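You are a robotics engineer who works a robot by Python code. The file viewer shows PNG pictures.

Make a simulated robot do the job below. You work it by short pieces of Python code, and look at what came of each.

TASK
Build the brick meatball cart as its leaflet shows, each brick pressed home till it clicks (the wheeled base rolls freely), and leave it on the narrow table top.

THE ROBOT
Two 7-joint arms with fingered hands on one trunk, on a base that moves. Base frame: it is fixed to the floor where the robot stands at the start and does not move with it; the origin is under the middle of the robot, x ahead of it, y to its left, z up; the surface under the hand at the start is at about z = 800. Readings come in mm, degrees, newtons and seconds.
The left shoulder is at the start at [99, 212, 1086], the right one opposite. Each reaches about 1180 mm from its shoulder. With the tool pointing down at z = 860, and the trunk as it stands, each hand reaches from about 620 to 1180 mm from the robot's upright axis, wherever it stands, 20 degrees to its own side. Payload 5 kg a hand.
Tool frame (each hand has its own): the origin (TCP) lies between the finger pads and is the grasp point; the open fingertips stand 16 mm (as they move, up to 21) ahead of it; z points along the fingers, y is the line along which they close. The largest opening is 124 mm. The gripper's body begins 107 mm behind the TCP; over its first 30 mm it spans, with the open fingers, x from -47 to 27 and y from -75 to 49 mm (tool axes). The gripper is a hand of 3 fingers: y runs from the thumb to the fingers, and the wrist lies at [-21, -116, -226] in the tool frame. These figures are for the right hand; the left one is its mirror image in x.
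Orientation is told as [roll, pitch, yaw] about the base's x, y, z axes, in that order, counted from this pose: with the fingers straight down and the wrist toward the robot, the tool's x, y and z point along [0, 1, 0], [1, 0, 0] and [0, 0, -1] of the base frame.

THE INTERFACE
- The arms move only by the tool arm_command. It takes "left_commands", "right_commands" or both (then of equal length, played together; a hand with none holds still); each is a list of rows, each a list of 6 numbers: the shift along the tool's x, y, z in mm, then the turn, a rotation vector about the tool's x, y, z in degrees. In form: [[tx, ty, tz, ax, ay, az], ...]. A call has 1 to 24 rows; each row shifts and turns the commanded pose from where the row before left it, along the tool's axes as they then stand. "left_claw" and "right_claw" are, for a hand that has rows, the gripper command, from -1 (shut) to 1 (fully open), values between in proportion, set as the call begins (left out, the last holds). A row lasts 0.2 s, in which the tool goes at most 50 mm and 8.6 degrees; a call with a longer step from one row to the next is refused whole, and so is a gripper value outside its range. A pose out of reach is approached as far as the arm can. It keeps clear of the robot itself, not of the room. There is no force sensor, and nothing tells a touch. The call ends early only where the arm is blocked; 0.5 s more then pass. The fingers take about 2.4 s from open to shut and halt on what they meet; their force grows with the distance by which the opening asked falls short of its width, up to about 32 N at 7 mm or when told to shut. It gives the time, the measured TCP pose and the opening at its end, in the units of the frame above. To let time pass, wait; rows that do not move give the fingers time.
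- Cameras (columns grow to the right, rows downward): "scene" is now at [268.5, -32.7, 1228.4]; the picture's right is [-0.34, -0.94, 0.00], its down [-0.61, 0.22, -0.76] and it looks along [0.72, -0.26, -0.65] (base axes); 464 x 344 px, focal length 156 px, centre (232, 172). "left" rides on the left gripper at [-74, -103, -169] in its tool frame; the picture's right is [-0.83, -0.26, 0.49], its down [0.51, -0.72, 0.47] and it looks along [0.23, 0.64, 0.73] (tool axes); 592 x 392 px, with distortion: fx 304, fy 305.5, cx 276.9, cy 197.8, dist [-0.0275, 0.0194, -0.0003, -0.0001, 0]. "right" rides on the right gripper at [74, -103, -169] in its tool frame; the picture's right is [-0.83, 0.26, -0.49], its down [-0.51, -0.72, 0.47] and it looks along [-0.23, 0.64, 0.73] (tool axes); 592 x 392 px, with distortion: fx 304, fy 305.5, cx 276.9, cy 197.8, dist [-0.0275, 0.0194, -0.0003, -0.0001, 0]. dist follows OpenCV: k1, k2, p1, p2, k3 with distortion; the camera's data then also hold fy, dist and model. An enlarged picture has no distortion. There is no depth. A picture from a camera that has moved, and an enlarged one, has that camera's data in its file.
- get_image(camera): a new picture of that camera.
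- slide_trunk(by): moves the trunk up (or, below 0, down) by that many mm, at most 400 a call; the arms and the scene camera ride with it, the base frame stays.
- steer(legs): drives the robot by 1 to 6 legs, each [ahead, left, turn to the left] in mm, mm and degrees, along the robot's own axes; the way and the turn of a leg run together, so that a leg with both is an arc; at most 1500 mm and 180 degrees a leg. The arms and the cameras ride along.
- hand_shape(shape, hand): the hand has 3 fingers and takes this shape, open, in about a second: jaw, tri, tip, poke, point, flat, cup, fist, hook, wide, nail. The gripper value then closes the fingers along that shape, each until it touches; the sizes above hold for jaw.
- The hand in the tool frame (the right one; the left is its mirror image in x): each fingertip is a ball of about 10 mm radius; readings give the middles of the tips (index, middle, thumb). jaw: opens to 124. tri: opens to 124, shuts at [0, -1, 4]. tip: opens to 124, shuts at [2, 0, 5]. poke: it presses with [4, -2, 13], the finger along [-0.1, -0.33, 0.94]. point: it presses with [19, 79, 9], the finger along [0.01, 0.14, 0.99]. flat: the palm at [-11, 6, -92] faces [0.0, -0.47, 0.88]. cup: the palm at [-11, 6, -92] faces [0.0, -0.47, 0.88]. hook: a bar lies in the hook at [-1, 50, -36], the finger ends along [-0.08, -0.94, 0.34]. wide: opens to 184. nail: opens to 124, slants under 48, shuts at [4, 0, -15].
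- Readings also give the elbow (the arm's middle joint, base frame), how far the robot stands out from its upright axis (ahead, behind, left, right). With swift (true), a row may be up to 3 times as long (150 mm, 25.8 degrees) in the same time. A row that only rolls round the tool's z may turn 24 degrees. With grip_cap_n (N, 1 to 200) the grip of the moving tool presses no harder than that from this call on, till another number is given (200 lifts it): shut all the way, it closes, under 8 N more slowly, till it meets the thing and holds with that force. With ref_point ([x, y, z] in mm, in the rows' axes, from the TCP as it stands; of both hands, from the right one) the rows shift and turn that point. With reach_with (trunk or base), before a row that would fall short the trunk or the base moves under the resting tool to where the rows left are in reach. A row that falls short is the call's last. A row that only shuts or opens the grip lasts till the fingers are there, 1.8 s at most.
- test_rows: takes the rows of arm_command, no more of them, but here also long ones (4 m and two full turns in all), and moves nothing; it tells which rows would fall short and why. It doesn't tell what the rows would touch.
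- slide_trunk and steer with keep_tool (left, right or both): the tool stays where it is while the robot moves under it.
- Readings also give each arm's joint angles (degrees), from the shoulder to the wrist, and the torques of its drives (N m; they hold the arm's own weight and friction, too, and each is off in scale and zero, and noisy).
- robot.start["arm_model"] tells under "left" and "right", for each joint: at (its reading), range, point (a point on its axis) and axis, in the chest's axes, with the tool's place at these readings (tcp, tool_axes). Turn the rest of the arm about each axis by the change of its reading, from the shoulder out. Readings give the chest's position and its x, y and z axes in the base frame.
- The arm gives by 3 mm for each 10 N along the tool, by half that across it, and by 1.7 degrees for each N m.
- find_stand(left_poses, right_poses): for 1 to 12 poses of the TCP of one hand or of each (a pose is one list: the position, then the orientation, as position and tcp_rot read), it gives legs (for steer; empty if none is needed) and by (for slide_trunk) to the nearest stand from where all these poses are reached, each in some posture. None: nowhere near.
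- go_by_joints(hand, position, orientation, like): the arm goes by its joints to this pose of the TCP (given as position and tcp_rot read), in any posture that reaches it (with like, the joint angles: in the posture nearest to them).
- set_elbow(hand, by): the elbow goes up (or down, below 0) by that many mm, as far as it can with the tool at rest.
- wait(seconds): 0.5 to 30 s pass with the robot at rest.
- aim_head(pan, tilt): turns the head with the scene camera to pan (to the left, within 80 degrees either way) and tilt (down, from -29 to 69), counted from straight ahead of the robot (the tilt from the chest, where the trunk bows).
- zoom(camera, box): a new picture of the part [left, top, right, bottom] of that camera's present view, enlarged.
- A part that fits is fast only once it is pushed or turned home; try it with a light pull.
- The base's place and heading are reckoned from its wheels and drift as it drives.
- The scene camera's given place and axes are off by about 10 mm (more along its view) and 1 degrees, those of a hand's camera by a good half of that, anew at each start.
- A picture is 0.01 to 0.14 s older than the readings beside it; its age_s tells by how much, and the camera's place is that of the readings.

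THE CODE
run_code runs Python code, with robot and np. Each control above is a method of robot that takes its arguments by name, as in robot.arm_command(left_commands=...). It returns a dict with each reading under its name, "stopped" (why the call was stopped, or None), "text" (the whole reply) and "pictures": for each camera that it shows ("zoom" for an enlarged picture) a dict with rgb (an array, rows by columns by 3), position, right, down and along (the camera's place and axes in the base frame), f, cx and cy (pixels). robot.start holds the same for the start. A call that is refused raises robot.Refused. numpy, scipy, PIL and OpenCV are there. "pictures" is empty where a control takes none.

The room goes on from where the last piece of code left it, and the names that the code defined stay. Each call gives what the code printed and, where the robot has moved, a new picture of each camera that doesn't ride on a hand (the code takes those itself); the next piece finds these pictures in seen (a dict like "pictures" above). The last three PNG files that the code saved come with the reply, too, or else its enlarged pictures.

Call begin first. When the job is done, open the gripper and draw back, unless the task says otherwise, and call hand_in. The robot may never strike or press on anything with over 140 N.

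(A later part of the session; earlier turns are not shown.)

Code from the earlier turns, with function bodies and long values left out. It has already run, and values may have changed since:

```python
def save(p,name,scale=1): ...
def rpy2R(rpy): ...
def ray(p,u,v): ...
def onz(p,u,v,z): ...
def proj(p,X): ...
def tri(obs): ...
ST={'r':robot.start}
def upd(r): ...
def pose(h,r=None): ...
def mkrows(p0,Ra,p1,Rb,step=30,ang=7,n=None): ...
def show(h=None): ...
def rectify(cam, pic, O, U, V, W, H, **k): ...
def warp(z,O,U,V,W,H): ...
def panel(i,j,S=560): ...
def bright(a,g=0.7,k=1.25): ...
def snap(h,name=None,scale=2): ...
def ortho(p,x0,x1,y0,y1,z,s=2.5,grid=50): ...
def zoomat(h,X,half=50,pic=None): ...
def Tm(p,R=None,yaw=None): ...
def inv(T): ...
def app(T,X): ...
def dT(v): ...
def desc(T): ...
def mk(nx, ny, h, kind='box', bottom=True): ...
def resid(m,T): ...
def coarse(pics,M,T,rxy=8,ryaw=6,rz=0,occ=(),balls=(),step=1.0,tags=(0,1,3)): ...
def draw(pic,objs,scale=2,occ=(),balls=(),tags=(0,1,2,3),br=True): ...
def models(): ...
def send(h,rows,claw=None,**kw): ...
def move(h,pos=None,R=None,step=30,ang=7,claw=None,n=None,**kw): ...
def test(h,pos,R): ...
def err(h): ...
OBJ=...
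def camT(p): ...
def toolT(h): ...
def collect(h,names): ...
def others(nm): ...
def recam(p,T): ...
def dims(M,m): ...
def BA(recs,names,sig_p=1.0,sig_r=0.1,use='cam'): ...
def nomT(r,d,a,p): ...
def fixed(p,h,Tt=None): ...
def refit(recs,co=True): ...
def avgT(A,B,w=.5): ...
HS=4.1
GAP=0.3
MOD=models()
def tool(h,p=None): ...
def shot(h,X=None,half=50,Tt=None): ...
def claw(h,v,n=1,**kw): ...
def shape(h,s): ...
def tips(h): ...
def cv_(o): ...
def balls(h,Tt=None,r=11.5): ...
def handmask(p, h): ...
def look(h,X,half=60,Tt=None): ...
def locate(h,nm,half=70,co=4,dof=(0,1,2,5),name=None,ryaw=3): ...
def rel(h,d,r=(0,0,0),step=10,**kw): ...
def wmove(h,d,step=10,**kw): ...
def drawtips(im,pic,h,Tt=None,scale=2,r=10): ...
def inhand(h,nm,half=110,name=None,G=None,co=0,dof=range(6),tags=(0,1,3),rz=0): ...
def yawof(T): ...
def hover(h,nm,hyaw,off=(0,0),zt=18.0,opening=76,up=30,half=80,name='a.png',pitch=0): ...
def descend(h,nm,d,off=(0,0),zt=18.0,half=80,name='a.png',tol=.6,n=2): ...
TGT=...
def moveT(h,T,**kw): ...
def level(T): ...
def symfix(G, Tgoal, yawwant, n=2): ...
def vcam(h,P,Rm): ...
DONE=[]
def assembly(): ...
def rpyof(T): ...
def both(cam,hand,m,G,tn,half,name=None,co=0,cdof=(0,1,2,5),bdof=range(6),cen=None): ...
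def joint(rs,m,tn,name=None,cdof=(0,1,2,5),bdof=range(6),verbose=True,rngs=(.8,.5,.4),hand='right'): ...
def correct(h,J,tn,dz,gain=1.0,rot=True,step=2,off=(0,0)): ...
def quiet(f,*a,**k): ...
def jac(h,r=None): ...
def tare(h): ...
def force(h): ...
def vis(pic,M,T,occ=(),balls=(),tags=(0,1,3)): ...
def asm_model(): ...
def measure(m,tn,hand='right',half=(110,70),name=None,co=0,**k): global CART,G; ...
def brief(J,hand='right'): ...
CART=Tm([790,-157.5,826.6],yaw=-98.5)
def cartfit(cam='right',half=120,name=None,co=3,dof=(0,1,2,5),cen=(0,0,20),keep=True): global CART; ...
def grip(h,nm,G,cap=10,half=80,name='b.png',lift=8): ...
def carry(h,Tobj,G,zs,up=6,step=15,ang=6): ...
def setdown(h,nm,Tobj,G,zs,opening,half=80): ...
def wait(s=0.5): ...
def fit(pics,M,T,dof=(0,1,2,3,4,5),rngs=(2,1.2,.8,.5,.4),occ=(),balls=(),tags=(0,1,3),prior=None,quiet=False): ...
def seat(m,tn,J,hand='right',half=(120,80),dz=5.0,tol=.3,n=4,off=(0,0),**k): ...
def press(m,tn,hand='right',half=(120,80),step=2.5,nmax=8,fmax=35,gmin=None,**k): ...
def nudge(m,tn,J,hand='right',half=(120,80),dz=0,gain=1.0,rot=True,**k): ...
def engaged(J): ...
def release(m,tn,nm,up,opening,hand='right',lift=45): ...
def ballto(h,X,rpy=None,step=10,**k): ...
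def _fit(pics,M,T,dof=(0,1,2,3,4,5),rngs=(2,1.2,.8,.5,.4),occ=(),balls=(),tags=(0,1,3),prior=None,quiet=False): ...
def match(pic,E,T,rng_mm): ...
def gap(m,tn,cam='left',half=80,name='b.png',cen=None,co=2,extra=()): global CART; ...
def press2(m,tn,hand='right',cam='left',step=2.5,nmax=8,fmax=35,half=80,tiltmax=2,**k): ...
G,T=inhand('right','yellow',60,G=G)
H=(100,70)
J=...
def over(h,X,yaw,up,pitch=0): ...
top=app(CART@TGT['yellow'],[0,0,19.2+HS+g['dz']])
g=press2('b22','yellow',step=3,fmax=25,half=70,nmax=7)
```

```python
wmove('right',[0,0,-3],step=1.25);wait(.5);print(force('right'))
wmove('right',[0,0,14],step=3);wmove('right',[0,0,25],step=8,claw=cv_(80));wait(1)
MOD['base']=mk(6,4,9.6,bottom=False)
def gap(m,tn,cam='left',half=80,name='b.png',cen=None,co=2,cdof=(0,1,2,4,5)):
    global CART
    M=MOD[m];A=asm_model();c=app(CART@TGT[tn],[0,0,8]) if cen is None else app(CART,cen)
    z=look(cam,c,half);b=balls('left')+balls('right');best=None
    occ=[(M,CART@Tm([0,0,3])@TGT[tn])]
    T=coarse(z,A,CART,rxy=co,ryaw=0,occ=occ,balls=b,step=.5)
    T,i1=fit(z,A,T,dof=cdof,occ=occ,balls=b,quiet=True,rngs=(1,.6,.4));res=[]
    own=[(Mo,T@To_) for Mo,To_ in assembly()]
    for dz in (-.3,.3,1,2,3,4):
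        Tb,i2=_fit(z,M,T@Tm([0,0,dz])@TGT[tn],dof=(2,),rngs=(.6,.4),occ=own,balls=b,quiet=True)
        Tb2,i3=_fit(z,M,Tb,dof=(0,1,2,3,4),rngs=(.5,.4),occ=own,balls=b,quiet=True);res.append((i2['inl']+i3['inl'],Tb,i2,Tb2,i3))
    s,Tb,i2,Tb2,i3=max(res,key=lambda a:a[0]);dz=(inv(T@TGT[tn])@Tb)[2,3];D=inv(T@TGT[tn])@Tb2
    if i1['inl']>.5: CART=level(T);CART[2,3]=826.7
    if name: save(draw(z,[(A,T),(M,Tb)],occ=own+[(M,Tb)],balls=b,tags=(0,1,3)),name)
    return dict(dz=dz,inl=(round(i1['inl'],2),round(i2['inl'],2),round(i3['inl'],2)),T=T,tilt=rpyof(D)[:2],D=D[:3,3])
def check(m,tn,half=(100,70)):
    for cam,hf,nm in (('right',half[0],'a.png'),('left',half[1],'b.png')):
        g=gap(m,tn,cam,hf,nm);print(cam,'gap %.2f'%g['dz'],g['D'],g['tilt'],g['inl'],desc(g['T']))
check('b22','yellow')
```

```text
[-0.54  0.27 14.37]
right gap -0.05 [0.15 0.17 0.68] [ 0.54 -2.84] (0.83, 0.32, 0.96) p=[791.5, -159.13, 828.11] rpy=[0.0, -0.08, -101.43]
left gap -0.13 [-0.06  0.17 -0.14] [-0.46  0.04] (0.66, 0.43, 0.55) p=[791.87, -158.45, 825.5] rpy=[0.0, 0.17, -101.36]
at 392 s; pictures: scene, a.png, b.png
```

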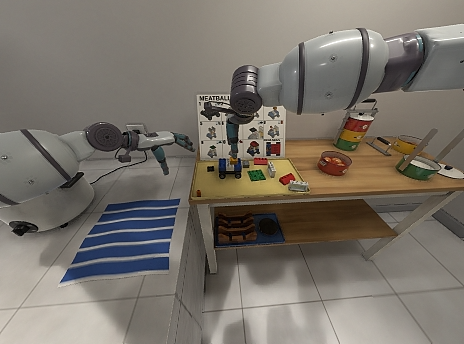

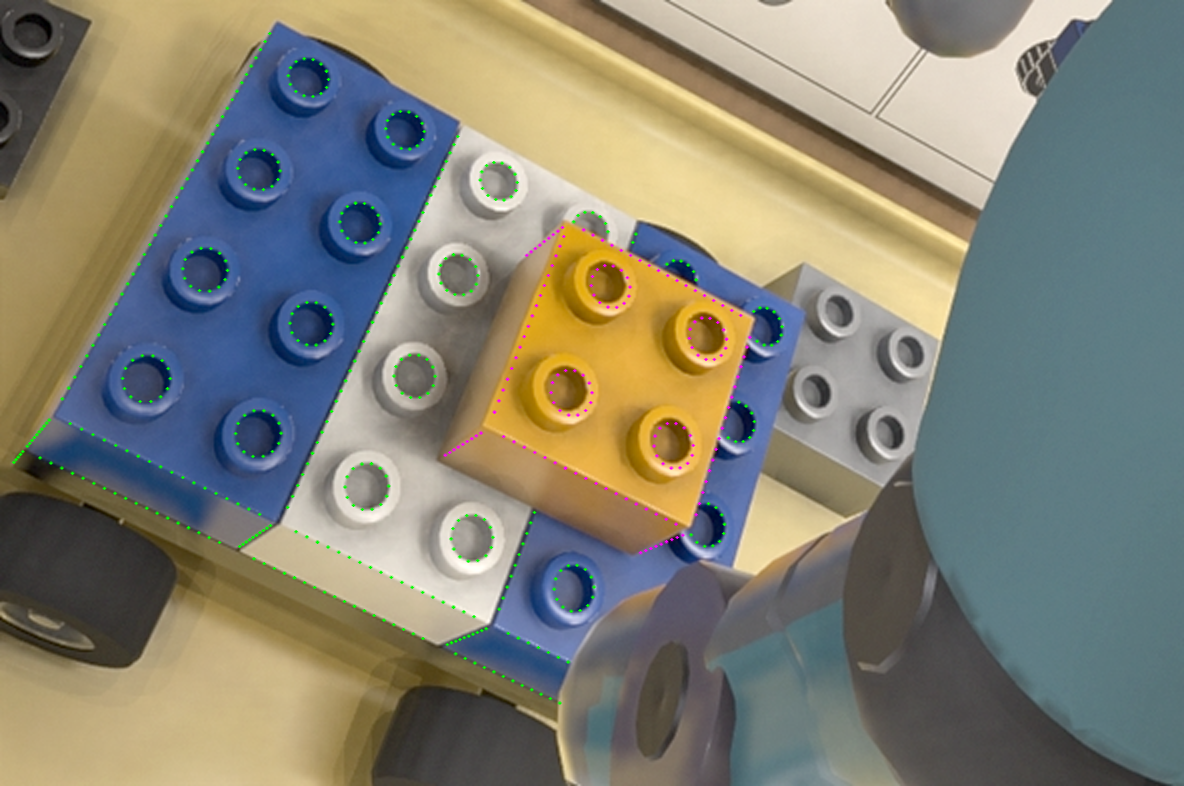

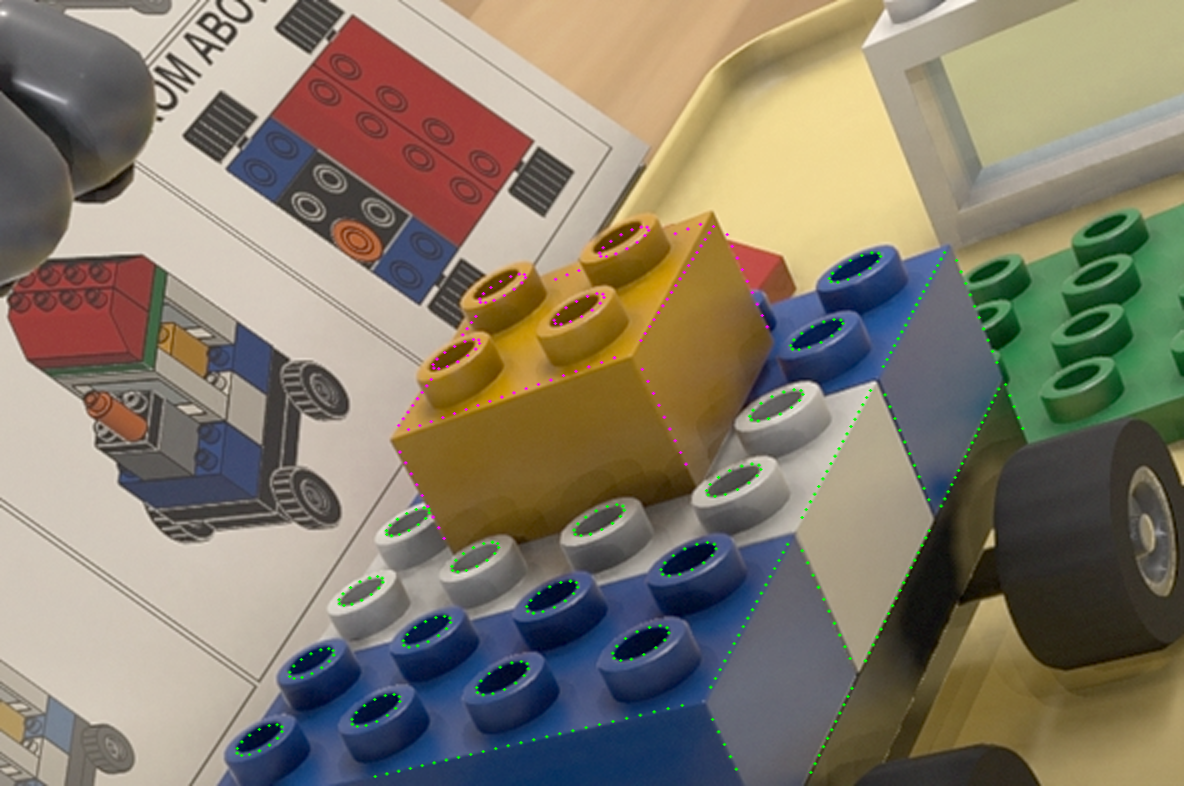

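```python
shape('right','tip');claw('right',-1,grip_cap_n=10);wait(1.5);print(tips('right'))
def tipover(h,X,yaw,up,pitch=0):
    t=tips(h);c=(t[0]+t[2])/2;Rm=rpy2R([0,pitch,yaw])
    over(h,np.array(X)-Rm@c+[0,0,10],yaw,up,pitch)
def press3(m,tn,hand='right',cam='left',step=3,nmax=9,fmax=25,half=70,tiltmax=2,**k):
    tot=0
    for i in range(nmax):
        wmove(hand,[0,0,-step],step=1.5);tot+=step;wait(.5);g=gap(m,tn,cam,half,**k)
        zt=app(inv(g['T']@TGT[tn])@tool(hand),tips(hand))
        print('gap %.2f'%g['dz'],g['D'].round(2),g['tilt'].round(1),g['inl'],'cart',g['T'][:3,3].round(1),rpyof(g['T']).round(1),'F',force(hand).round(0),'err',err(hand)[:3].round(1),'tips',zt[[0,2]].round(0).tolist())
        if np.abs(rpyof(g['T'])[:2]).max()>tiltmax or force(hand)[2]>fmax or g['inl'][0]<.45: break
    return g,tot
tipover('right',app(CART@TGT['yellow'],[8,0,19.2+HS+1]),yawof(CART)+90,5)
g,tot=press3('b22','yellow',fmax=17)
```

```text
[[  2.6   6.3   5.5]
 [-13.2  -4.  -63.1]
 [ -0.2  -8.9   4.7]]
gap 0.19 [0.73 0.34 0.33] [-0.3 -2.4] (0.65, 0.34, 0.69) cart [ 791.9 -158.5  825.5] [  -0.     0.2 -101.4] F [-1. -1.  0.] err [-0.9  2.   2.4] tips [[5.0, 7.0, 39.0], [10.0, -10.0, 39.0]]
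gap 0.11 [0.75 0.4  0.04] [-0.4 -1.7] (0.63, 0.41, 0.66) cart [ 791.9 -158.5  825.5] [  -0.     0.2 -101.4] F [ 0. -1.  0.] err [-1.9  1.   3. ] tips [[6.0, 6.0, 36.0], [11.0, -10.0, 36.0]]
gap 0.16 [0.68 0.31 0.31] [-0.4 -2.4] (0.64, 0.34, 0.85) cart [ 791.7 -159.1  826.3] [  -0.     0.2 -101.4] F [ 1. -0.  2.] err [-0.7  2.7  4.8] tips [[4.0, 7.0, 34.0], [9.0, -10.0, 34.0]]
gap 0.33 [0.44 0.18 0.02] [-0.2  0.5] (0.63, 0.9, 0.89) cart [ 791.3 -157.3  827.3] [   0.    -0.  -101.4] F [ 2. -0.  5.] err [-2.2  2.9  7.3] tips [[6.0, 7.0, 32.0], [11.0, -9.0, 32.0]]
gap 0.24 [0.33 0.09 0.03] [-0.1  0.5] (0.61, 0.89, 0.89) cart [ 791.6 -157.   826.9] [  -0.     0.  -101.4] F [ 3. -0. 12.] err [-2.3  3.  10.1] tips [[6.0, 6.0, 32.0], [11.0, -10.0, 32.0]]
gap 0.14 [ 0.35  0.1  -0.09] [0.  0.5] (0.61, 0.81, 0.88) cart [ 791.1 -157.2  827.1] [   0.     0.1 -101.4] F [ 2. -0. 19.] err [-2.2  3.2 12.9] tips [[6.0, 7.0, 32.0], [11.0, -9.0, 32.0]]
at 415 s; pictures: scene, b.png
```

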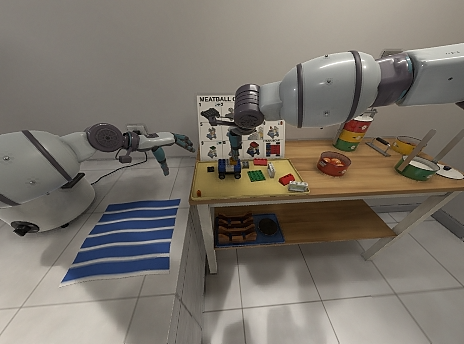

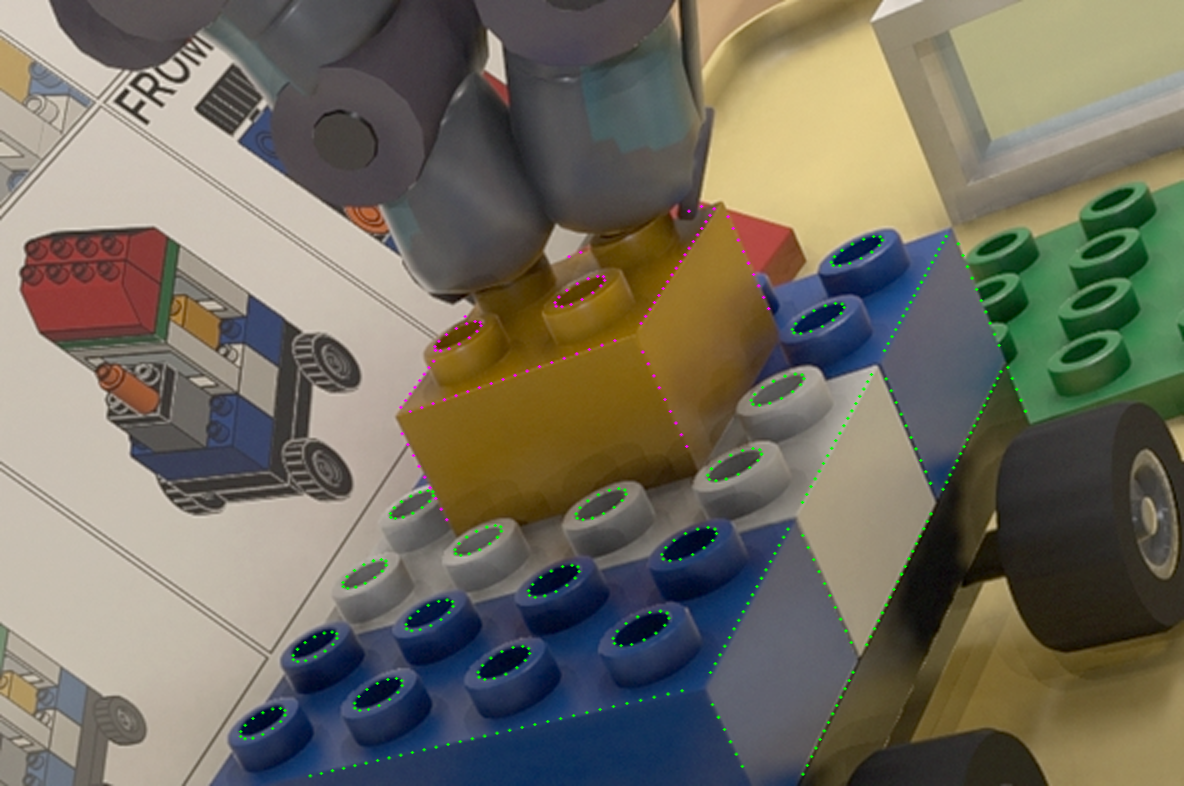

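```python
wmove('right',[0,0,16],step=3);wmove('right',[0,0,25],step=8,claw=cv_(80));wait(1)
check('b22','yellow')
save(bright(look('left',app(OBJ['winA'][1],[0,0,20]),50)['rgb']),'c.png',2)
```

```text
right gap 0.04 [0.03 0.09 0.33] [0.89 0.14] (0.79, 0.7, 0.92) p=[792.24, -156.85, 826.58] rpy=[-0.0, -0.03, -101.4]
left gap 0.06 [0.28 0.12 0.02] [ 0.52 -0.03] (0.66, 0.72, 0.85) p=[791.74, -156.29, 826.35] rpy=[-0.0, 0.12, -101.37]
at 419 s; pictures: scene, a.png, b.png, c.png
```

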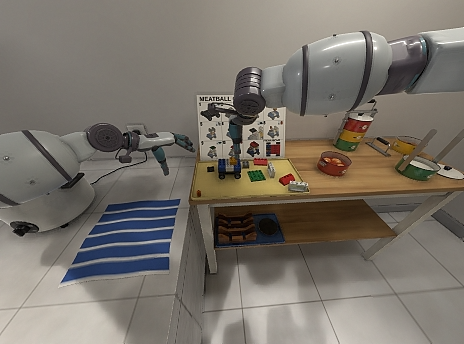

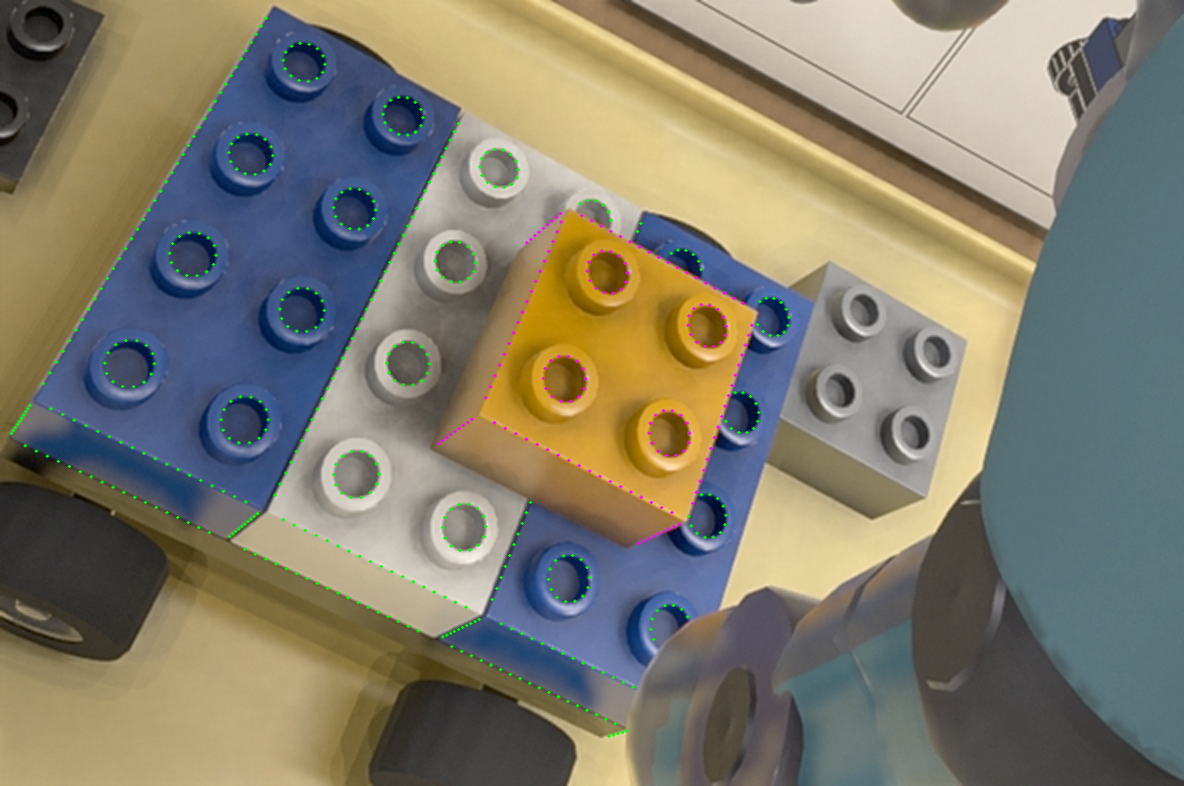

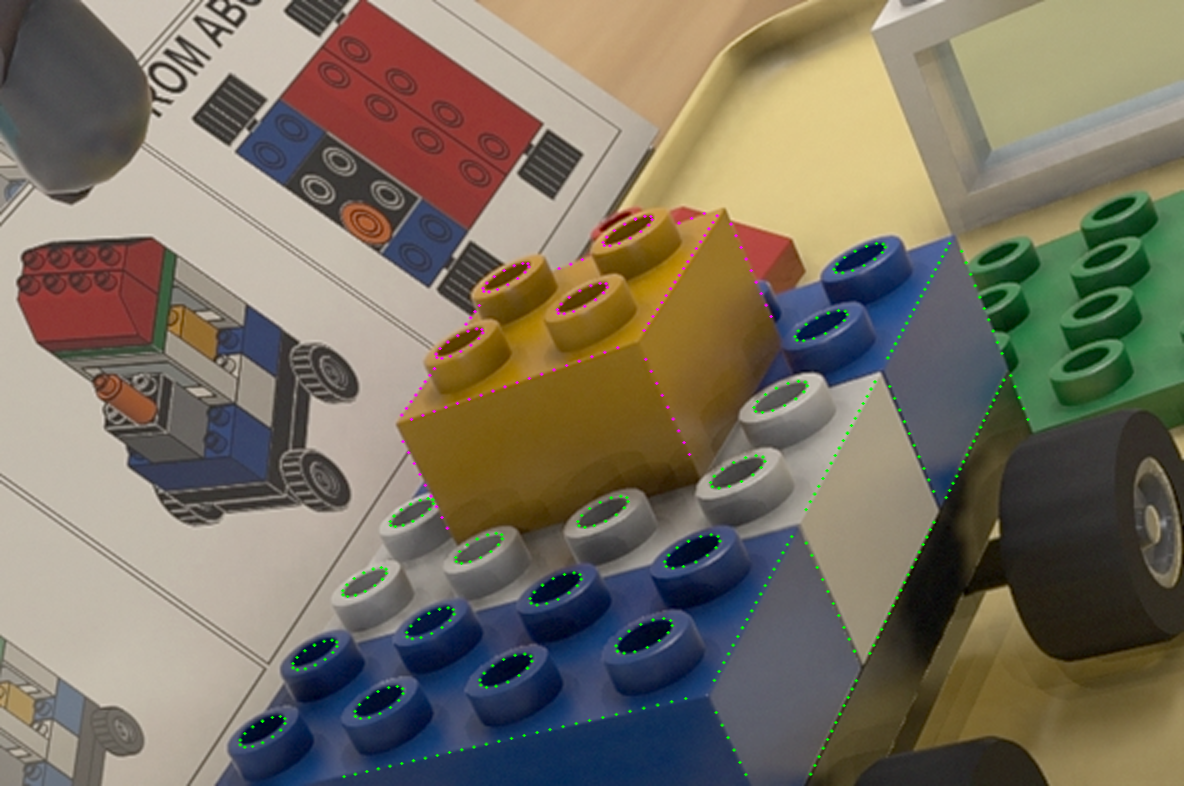

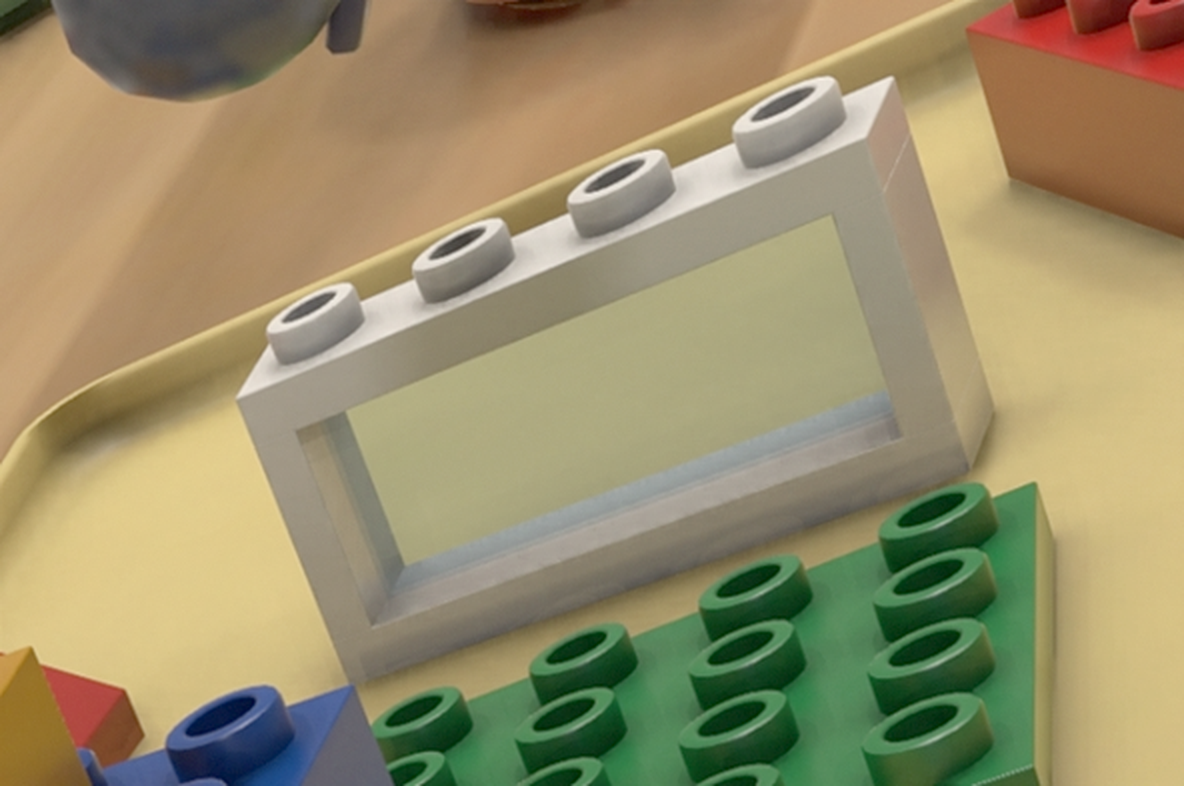

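```python
claw('right',-1,grip_cap_n=10);wait(1.2)
tipover('right',app(CART@TGT['yellow'],[-5,1.5,19.2+HS]),yawof(CART)+90,3)
wmove('right',[0,0,-6],step=1.5)
g,tot=press3('b22','yellow',fmax=17)
wmove('right',[0,0,16],step=3);wmove('right',[0,0,25],step=8,claw=cv_(80));wait(1)
check('b22','yellow',half=(80,60))
```

```text
gap 0.17 [ 0.09 -0.    0.03] [-0.1  0.4] (0.66, 0.84, 0.8) cart [ 792.1 -157.4  826.5] [   0.     0.2 -101.3] F [-1. -0. 13.] err [-2.6  1.7  9.9] tips [[-8.0, 6.0, 33.0], [-1.0, -9.0, 35.0]]
gap 0.13 [ 0.11 -0.01 -0.03] [-0.1  0.5] (0.65, 0.87, 0.89) cart [ 792.2 -158.3  826.6] [  -0.     0.2 -101.3] F [-1.  0. 16.] err [-1.4  1.6 11.9] tips [[-9.0, 7.0, 32.0], [-2.0, -9.0, 34.0]]
gap 0.16 [ 0.19  0.02 -0.03] [-0.1  0.4] (0.65, 0.83, 0.84) cart [ 791.9 -158.   826.4] [  -0.     0.2 -101.2] F [-1. -0. 21.] err [-1.7  2.4 14.6] tips [[-9.0, 7.0, 32.0], [-2.0, -9.0, 34.0]]
right gap 0.05 [-0.01  0.04  0.16] [0.61 0.27] (0.85, 0.78, 0.96) p=[791.91, -158.2, 827.03] rpy=[0.0, -0.19, -101.37]
left gap 0.05 [0.19 0.1  0.04] [ 0.46 -0.  ] (0.7, 0.85, 0.91) p=[791.84, -157.69, 827.16] rpy=[0.0, 0.15, -101.24]
at 436 s; pictures: scene, a.png, b.png
```

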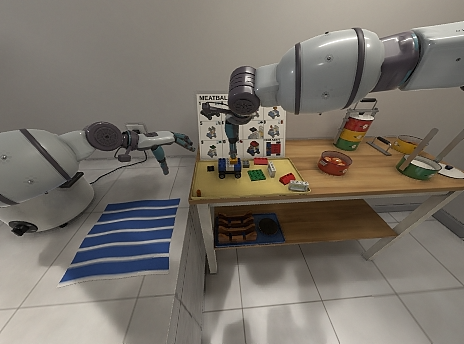

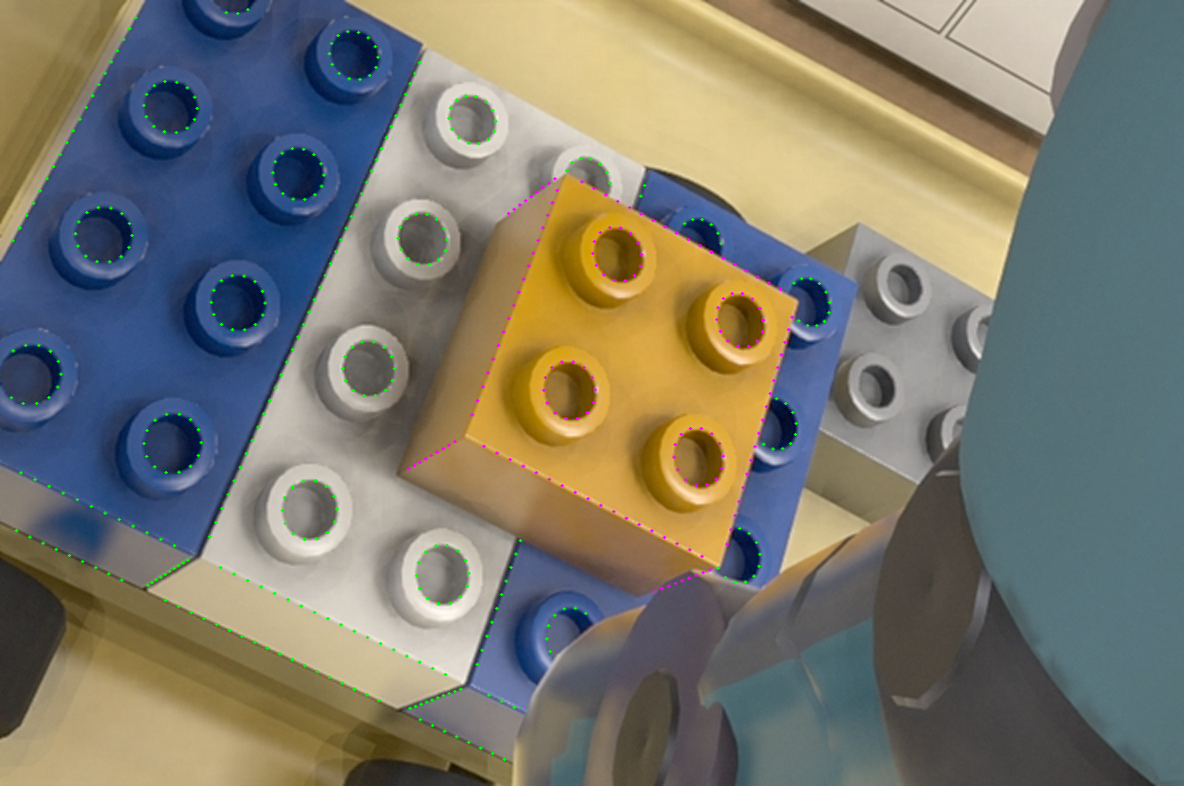

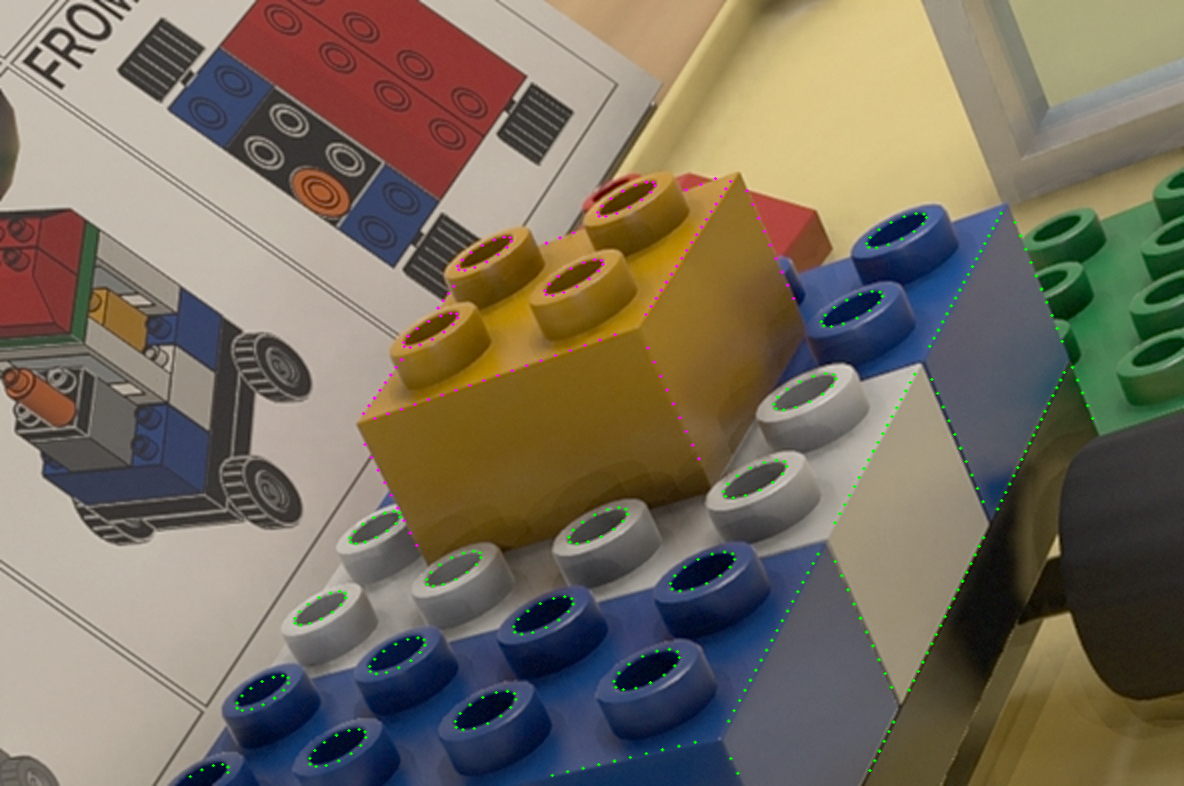

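```python
DONE.append(('b22','yellow'));OBJ.pop('yellow');OBJ['base']=('base',CART)
def mkwin():
    M=mk(1,4,38.4);E=[M['E']];a=8-GAP;b=32-GAP
    return M
d=hover('right','winA',-11.35,opening=76,zt=34,half=90,up=30)
G=descend('right','winA',d,zt=34,half=90);show('right');print(tips('right'))
G=grip('right','winA',G,cap=8,half=90)
```

```text
fit p=[742.08, -332.88, 804.06] rpy=[0.0, 0.0, 78.8] N 239 inl 0.90 med 0.040
to go [  0.48  -2.21 -32.62] err [-0.47  2.84  1.57 -0.12 -0.08  0.55]
fit p=[742.57, -332.35, 804.03] rpy=[0.0, 0.0, 78.84] N 252 inl 0.91 med 0.044
to go [-0.41  1.22 -3.94]
fit p=[743.27, -333.77, 803.52] rpy=[0.0, 0.0, 78.85] N 245 inl 0.91 med 0.046
to go [ 0.1  -0.79 -0.15]
fit p=[743.16, -332.86, 803.59] rpy=[0.0, 0.0, 78.85] N 241 inl 0.91 med 0.048
to go [-0.85 -0.58 -0.25]
right [744.0, -331.9, 838.1] [-0.1, -0.1, -10.8] open 75.9 J [-27.8, 115.6, 55.6, 117.4, 58.1, -60.7, 74.1] T [28.43, 10.02, 19.95, -1.96, -1.07, 0.38, 0.39] elb [315.3, -631.4, 1168.8]
[[  0.8  47.7   5.7]
 [-13.2  -5.  -56.5]
 [  0.2 -49.1   4.1]]
fit p=[743.69, -333.04, 803.85] rpy=[-0.12, 0.07, 78.59] N 210 inl 0.93 med 0.034
  G p=[-0.76, -0.24, 34.0] rpy=[180.0, 0.07, 0.63] open 58.6 tips in obj [[1.7, -38.4, 28.7], [-12.4, 4.7, 102.6], [0.3, 41.1, 30.7]]
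fit p=[742.45, -333.41, 812.04] rpy=[0.09, 0.15, 78.76] N 209 inl 0.94 med 0.030
  G p=[-0.88, -0.4, 33.84] rpy=[-179.81, 0.0, 0.44] open 58.8 tips in obj [[1.7, -38.5, 28.7], [-12.3, 2.7, 104.5], [0.5, 41.0, 30.4]]
at 448 s; pictures: scene, a.png, b.png
```

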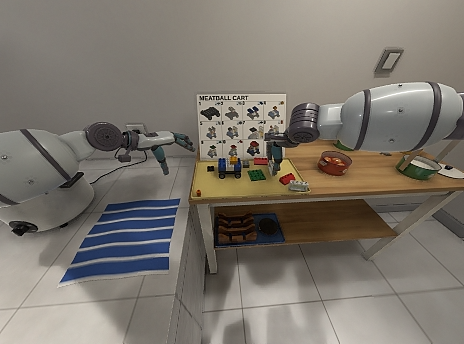

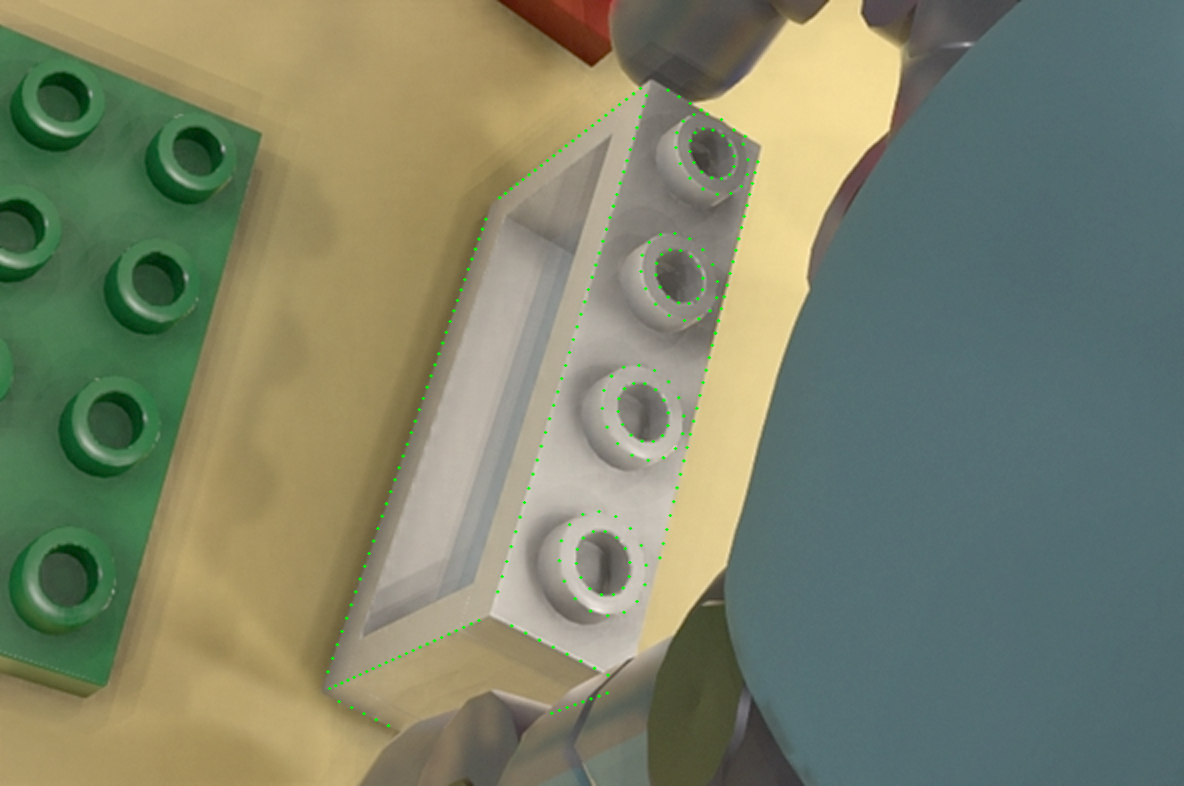

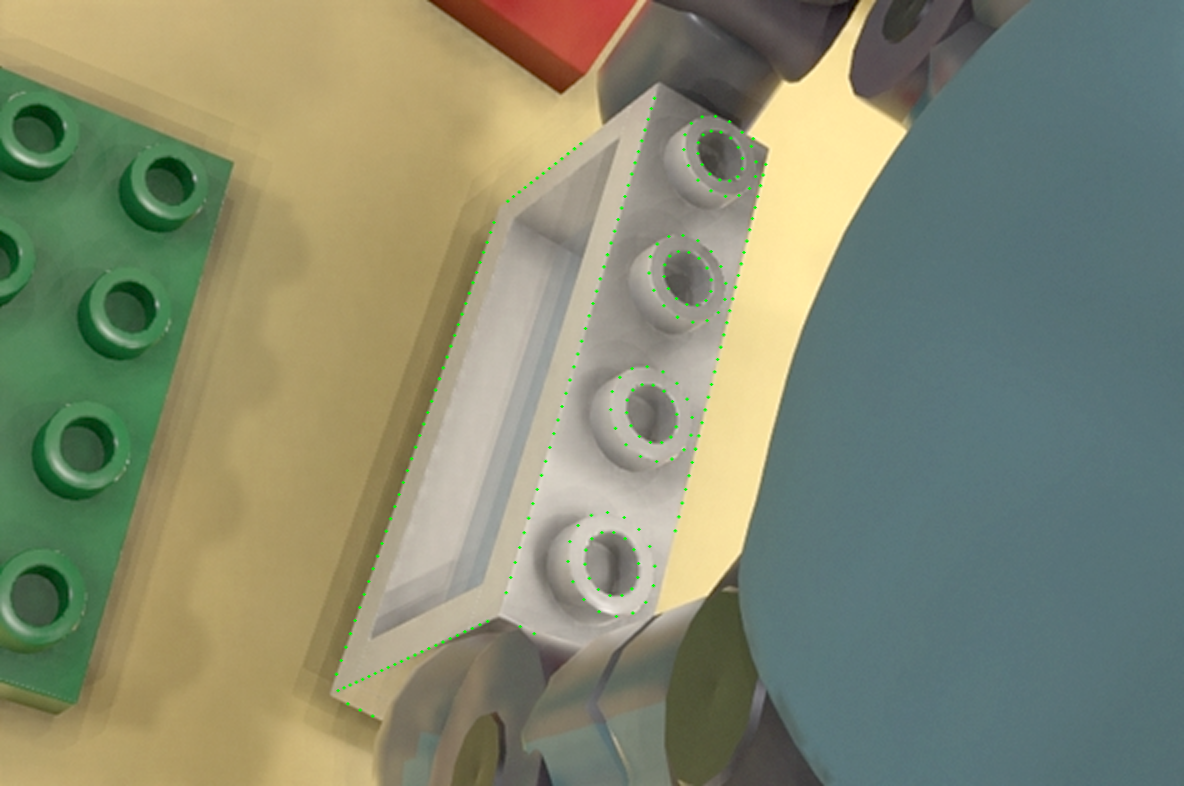

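```python
G=symfix(G,CART@TGT['winR'],-11)
carry('right',CART@Tm([4,0,22])@TGT['winR'],G,915,up=4)
G,T=inhand('right','winA',90,G=G)
H=(125,80)
J=measure('win','winR',name='ab',co=2,half=H,cen=(20,0,50));tare('right');brief(J)
wmove('left',[-20,0,40],step=15);shape('left','poke');wait(1.5);print(tips('left'))
pH=app(CART,[-32,0,28.8+11.6]);print(pH,test('left',pH,[0,-38,-75]))
ballto('left',pH+[-10,60,45],[0,-38,-75],step=15);wait(.5);show('left');print(tips('left'))
save(draw(shot('left'),[]),'c.png')
```

```text
fit p=[783.3, -198.4, 884.62] rpy=[0.22, 0.14, -100.98] N 208 inl 0.93 med 0.041
  G p=[-0.84, -0.38, 33.72] rpy=[179.86, -0.07, -179.59] open 58.8 tips in obj [[-1.7, 38.5, 28.5], [12.3, -2.6, 104.4], [-0.5, -41.0, 30.3]]
right: cart p=[792.11, -157.7, 826.92] rpy=[0.0, 0.0, -101.41] (0.72/663) | brick-target p=[ 1.66 -0.66 28.89] rpy=[0.16 0.16 0.42] (0.95/207)
left: cart p=[791.77, -157.86, 827.15] rpy=[0.0, 0.0, -101.34] (0.69/478) | brick-target p=[ 1.53 -0.8  29.05] rpy=[0.03 0.53 0.49] (0.86/140)
JOINT cart p=[791.68, -157.83, 826.95] rpy=[0.0, 0.0, -101.36] | brick-target p=[ 1.59 -0.78 29.09] rpy=[0.01 0.12 0.39] [(0.72, 669), (0.95, 192), (0.68, 478), (0.86, 140)]
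   G p=[-0.81, -0.55, 33.63] rpy=[179.74, -0.11, -179.58] err [ 0.29  3.53  3.06 -0.02 -0.1   0.3 ] open 58.8 tq [33.54, 6.64, 18.19, -4.23, -1.21, 0.29, 0.17]
D [ 1.59 -0.78 29.09] [0.  0.1 0.4] | G [-0.8 -0.6 33.6] | cart [ 791.7 -157.8  826.9] [   0.     0.  -101.4] | err [0.3 3.5 3.1] open 58.8 F [-0. -0. -0.] [0.72, 0.95, 0.69, 0.86]
[[ -3.1   9.4   5.4]
 [ 12.4  -3.7 -55.8]
 [-52.2  45.3 -37.3]]
[ 797.98 -126.45  867.35] ok
left [789.1, -60.5, 915.8] [-0.2, -38.1, -74.7] open 0.0 J [104.8, 40.6, -68.2, 98.5, 116.3, -32.3, -42.2] T [41.06, 2.28, 21.74, 5.54, 0.79, 1.34, 0.43] elb [463.3, 497.8, 957.3]
[[ -3.1   9.4   5.4]
 [ 13.2  -4.  -57. ]
 [-51.7  44.3 -35.4]]
at 460 s; pictures: scene, a.png, b.png, c.png
```

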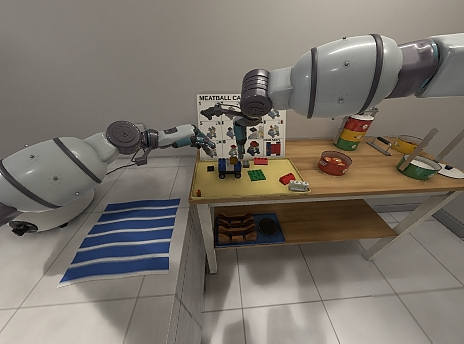

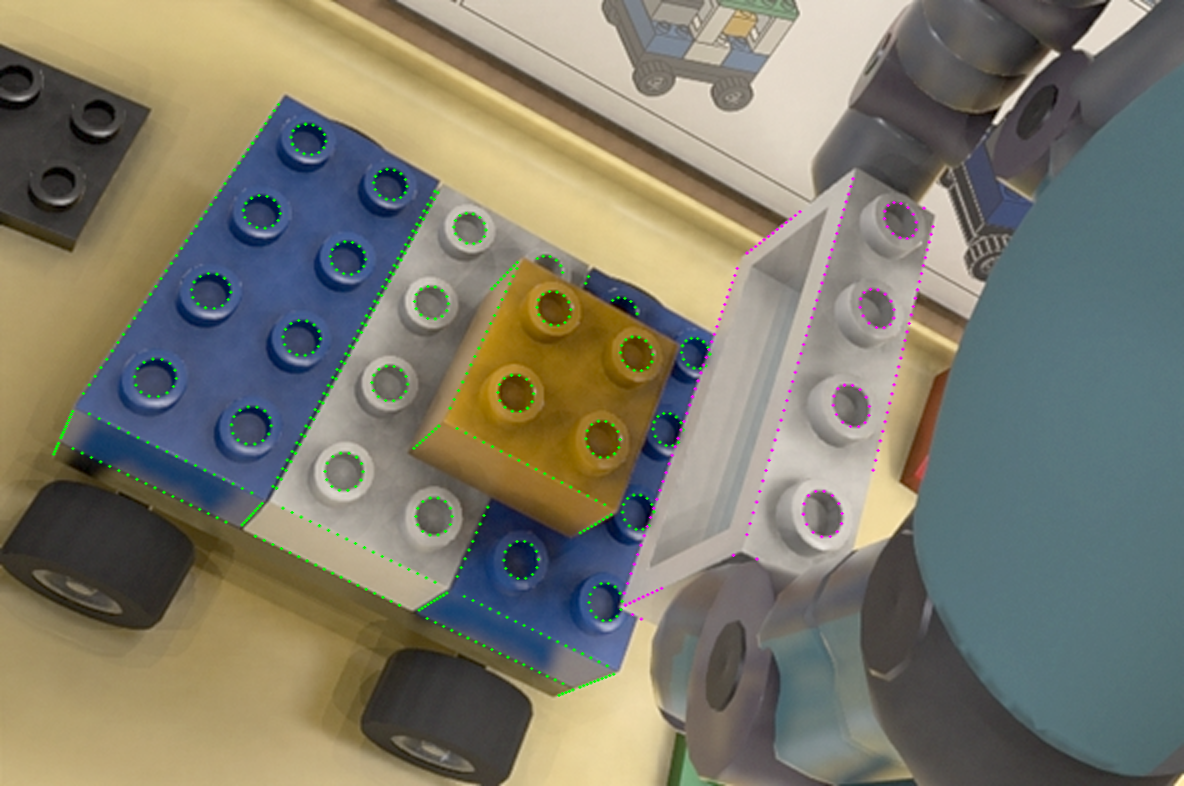

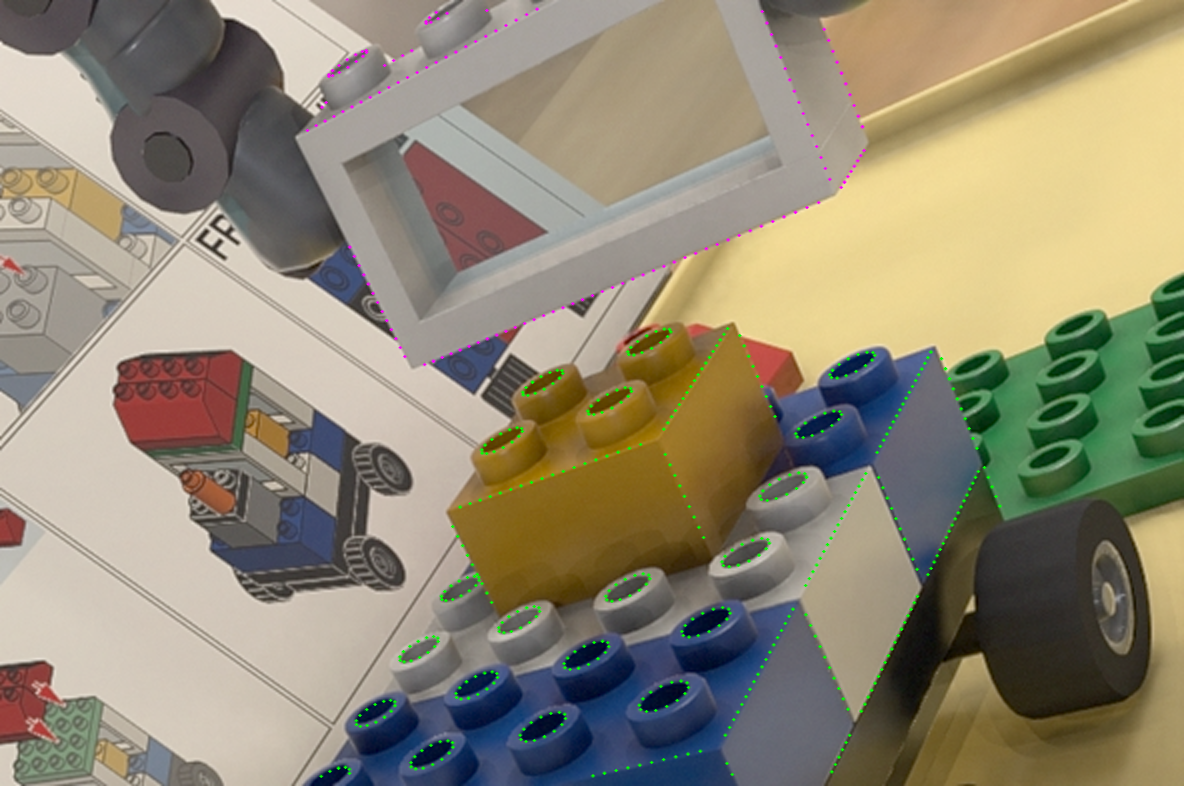

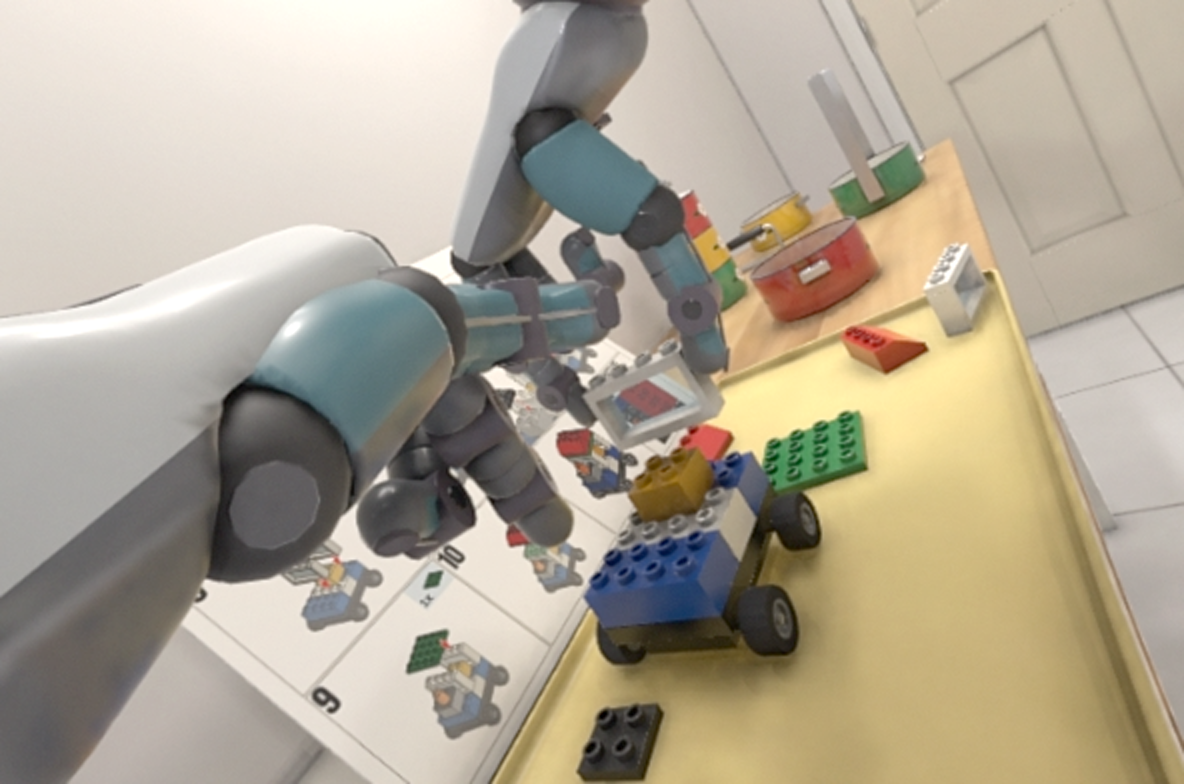

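```python
wmove('left',[-20,75,20],step=15)
shape('left','jaw');wait(1.5);print(tips('left'))
claw('left',-.3);wait(.5);print(tips('left'))
shape('left','poke');print(tips('left'));wait(1.5);print(tips('left'));claw('left',1);wait(1);print(tips('left'))
save(draw(shot('left'),[]),'c.png')
```

```text
[[ -8.6  70.2   3.8]
 [ 15.8  70.5   5.7]
 [-59.   48.4 -44.4]]
[[ -2.8  34.4   4.3]
 [ 15.7  29.2   5.2]
 [-30.   56.7 -43.3]]
[[ -3.9   6.9   5.8]
 [ 12.9  -4.2 -51.2]
 [-15.5  -2.2 -44.1]]
[[ -3.3   0.7   4.2]
 [ 12.6  -4.6 -57.1]
 [ -8.6  -4.6 -50.2]]
[[ -3.3   0.7   4.2]
 [ 12.6  -4.6 -57.1]
 [ -8.6  -4.6 -50.2]]
at 470 s; pictures: scene, c.png
```

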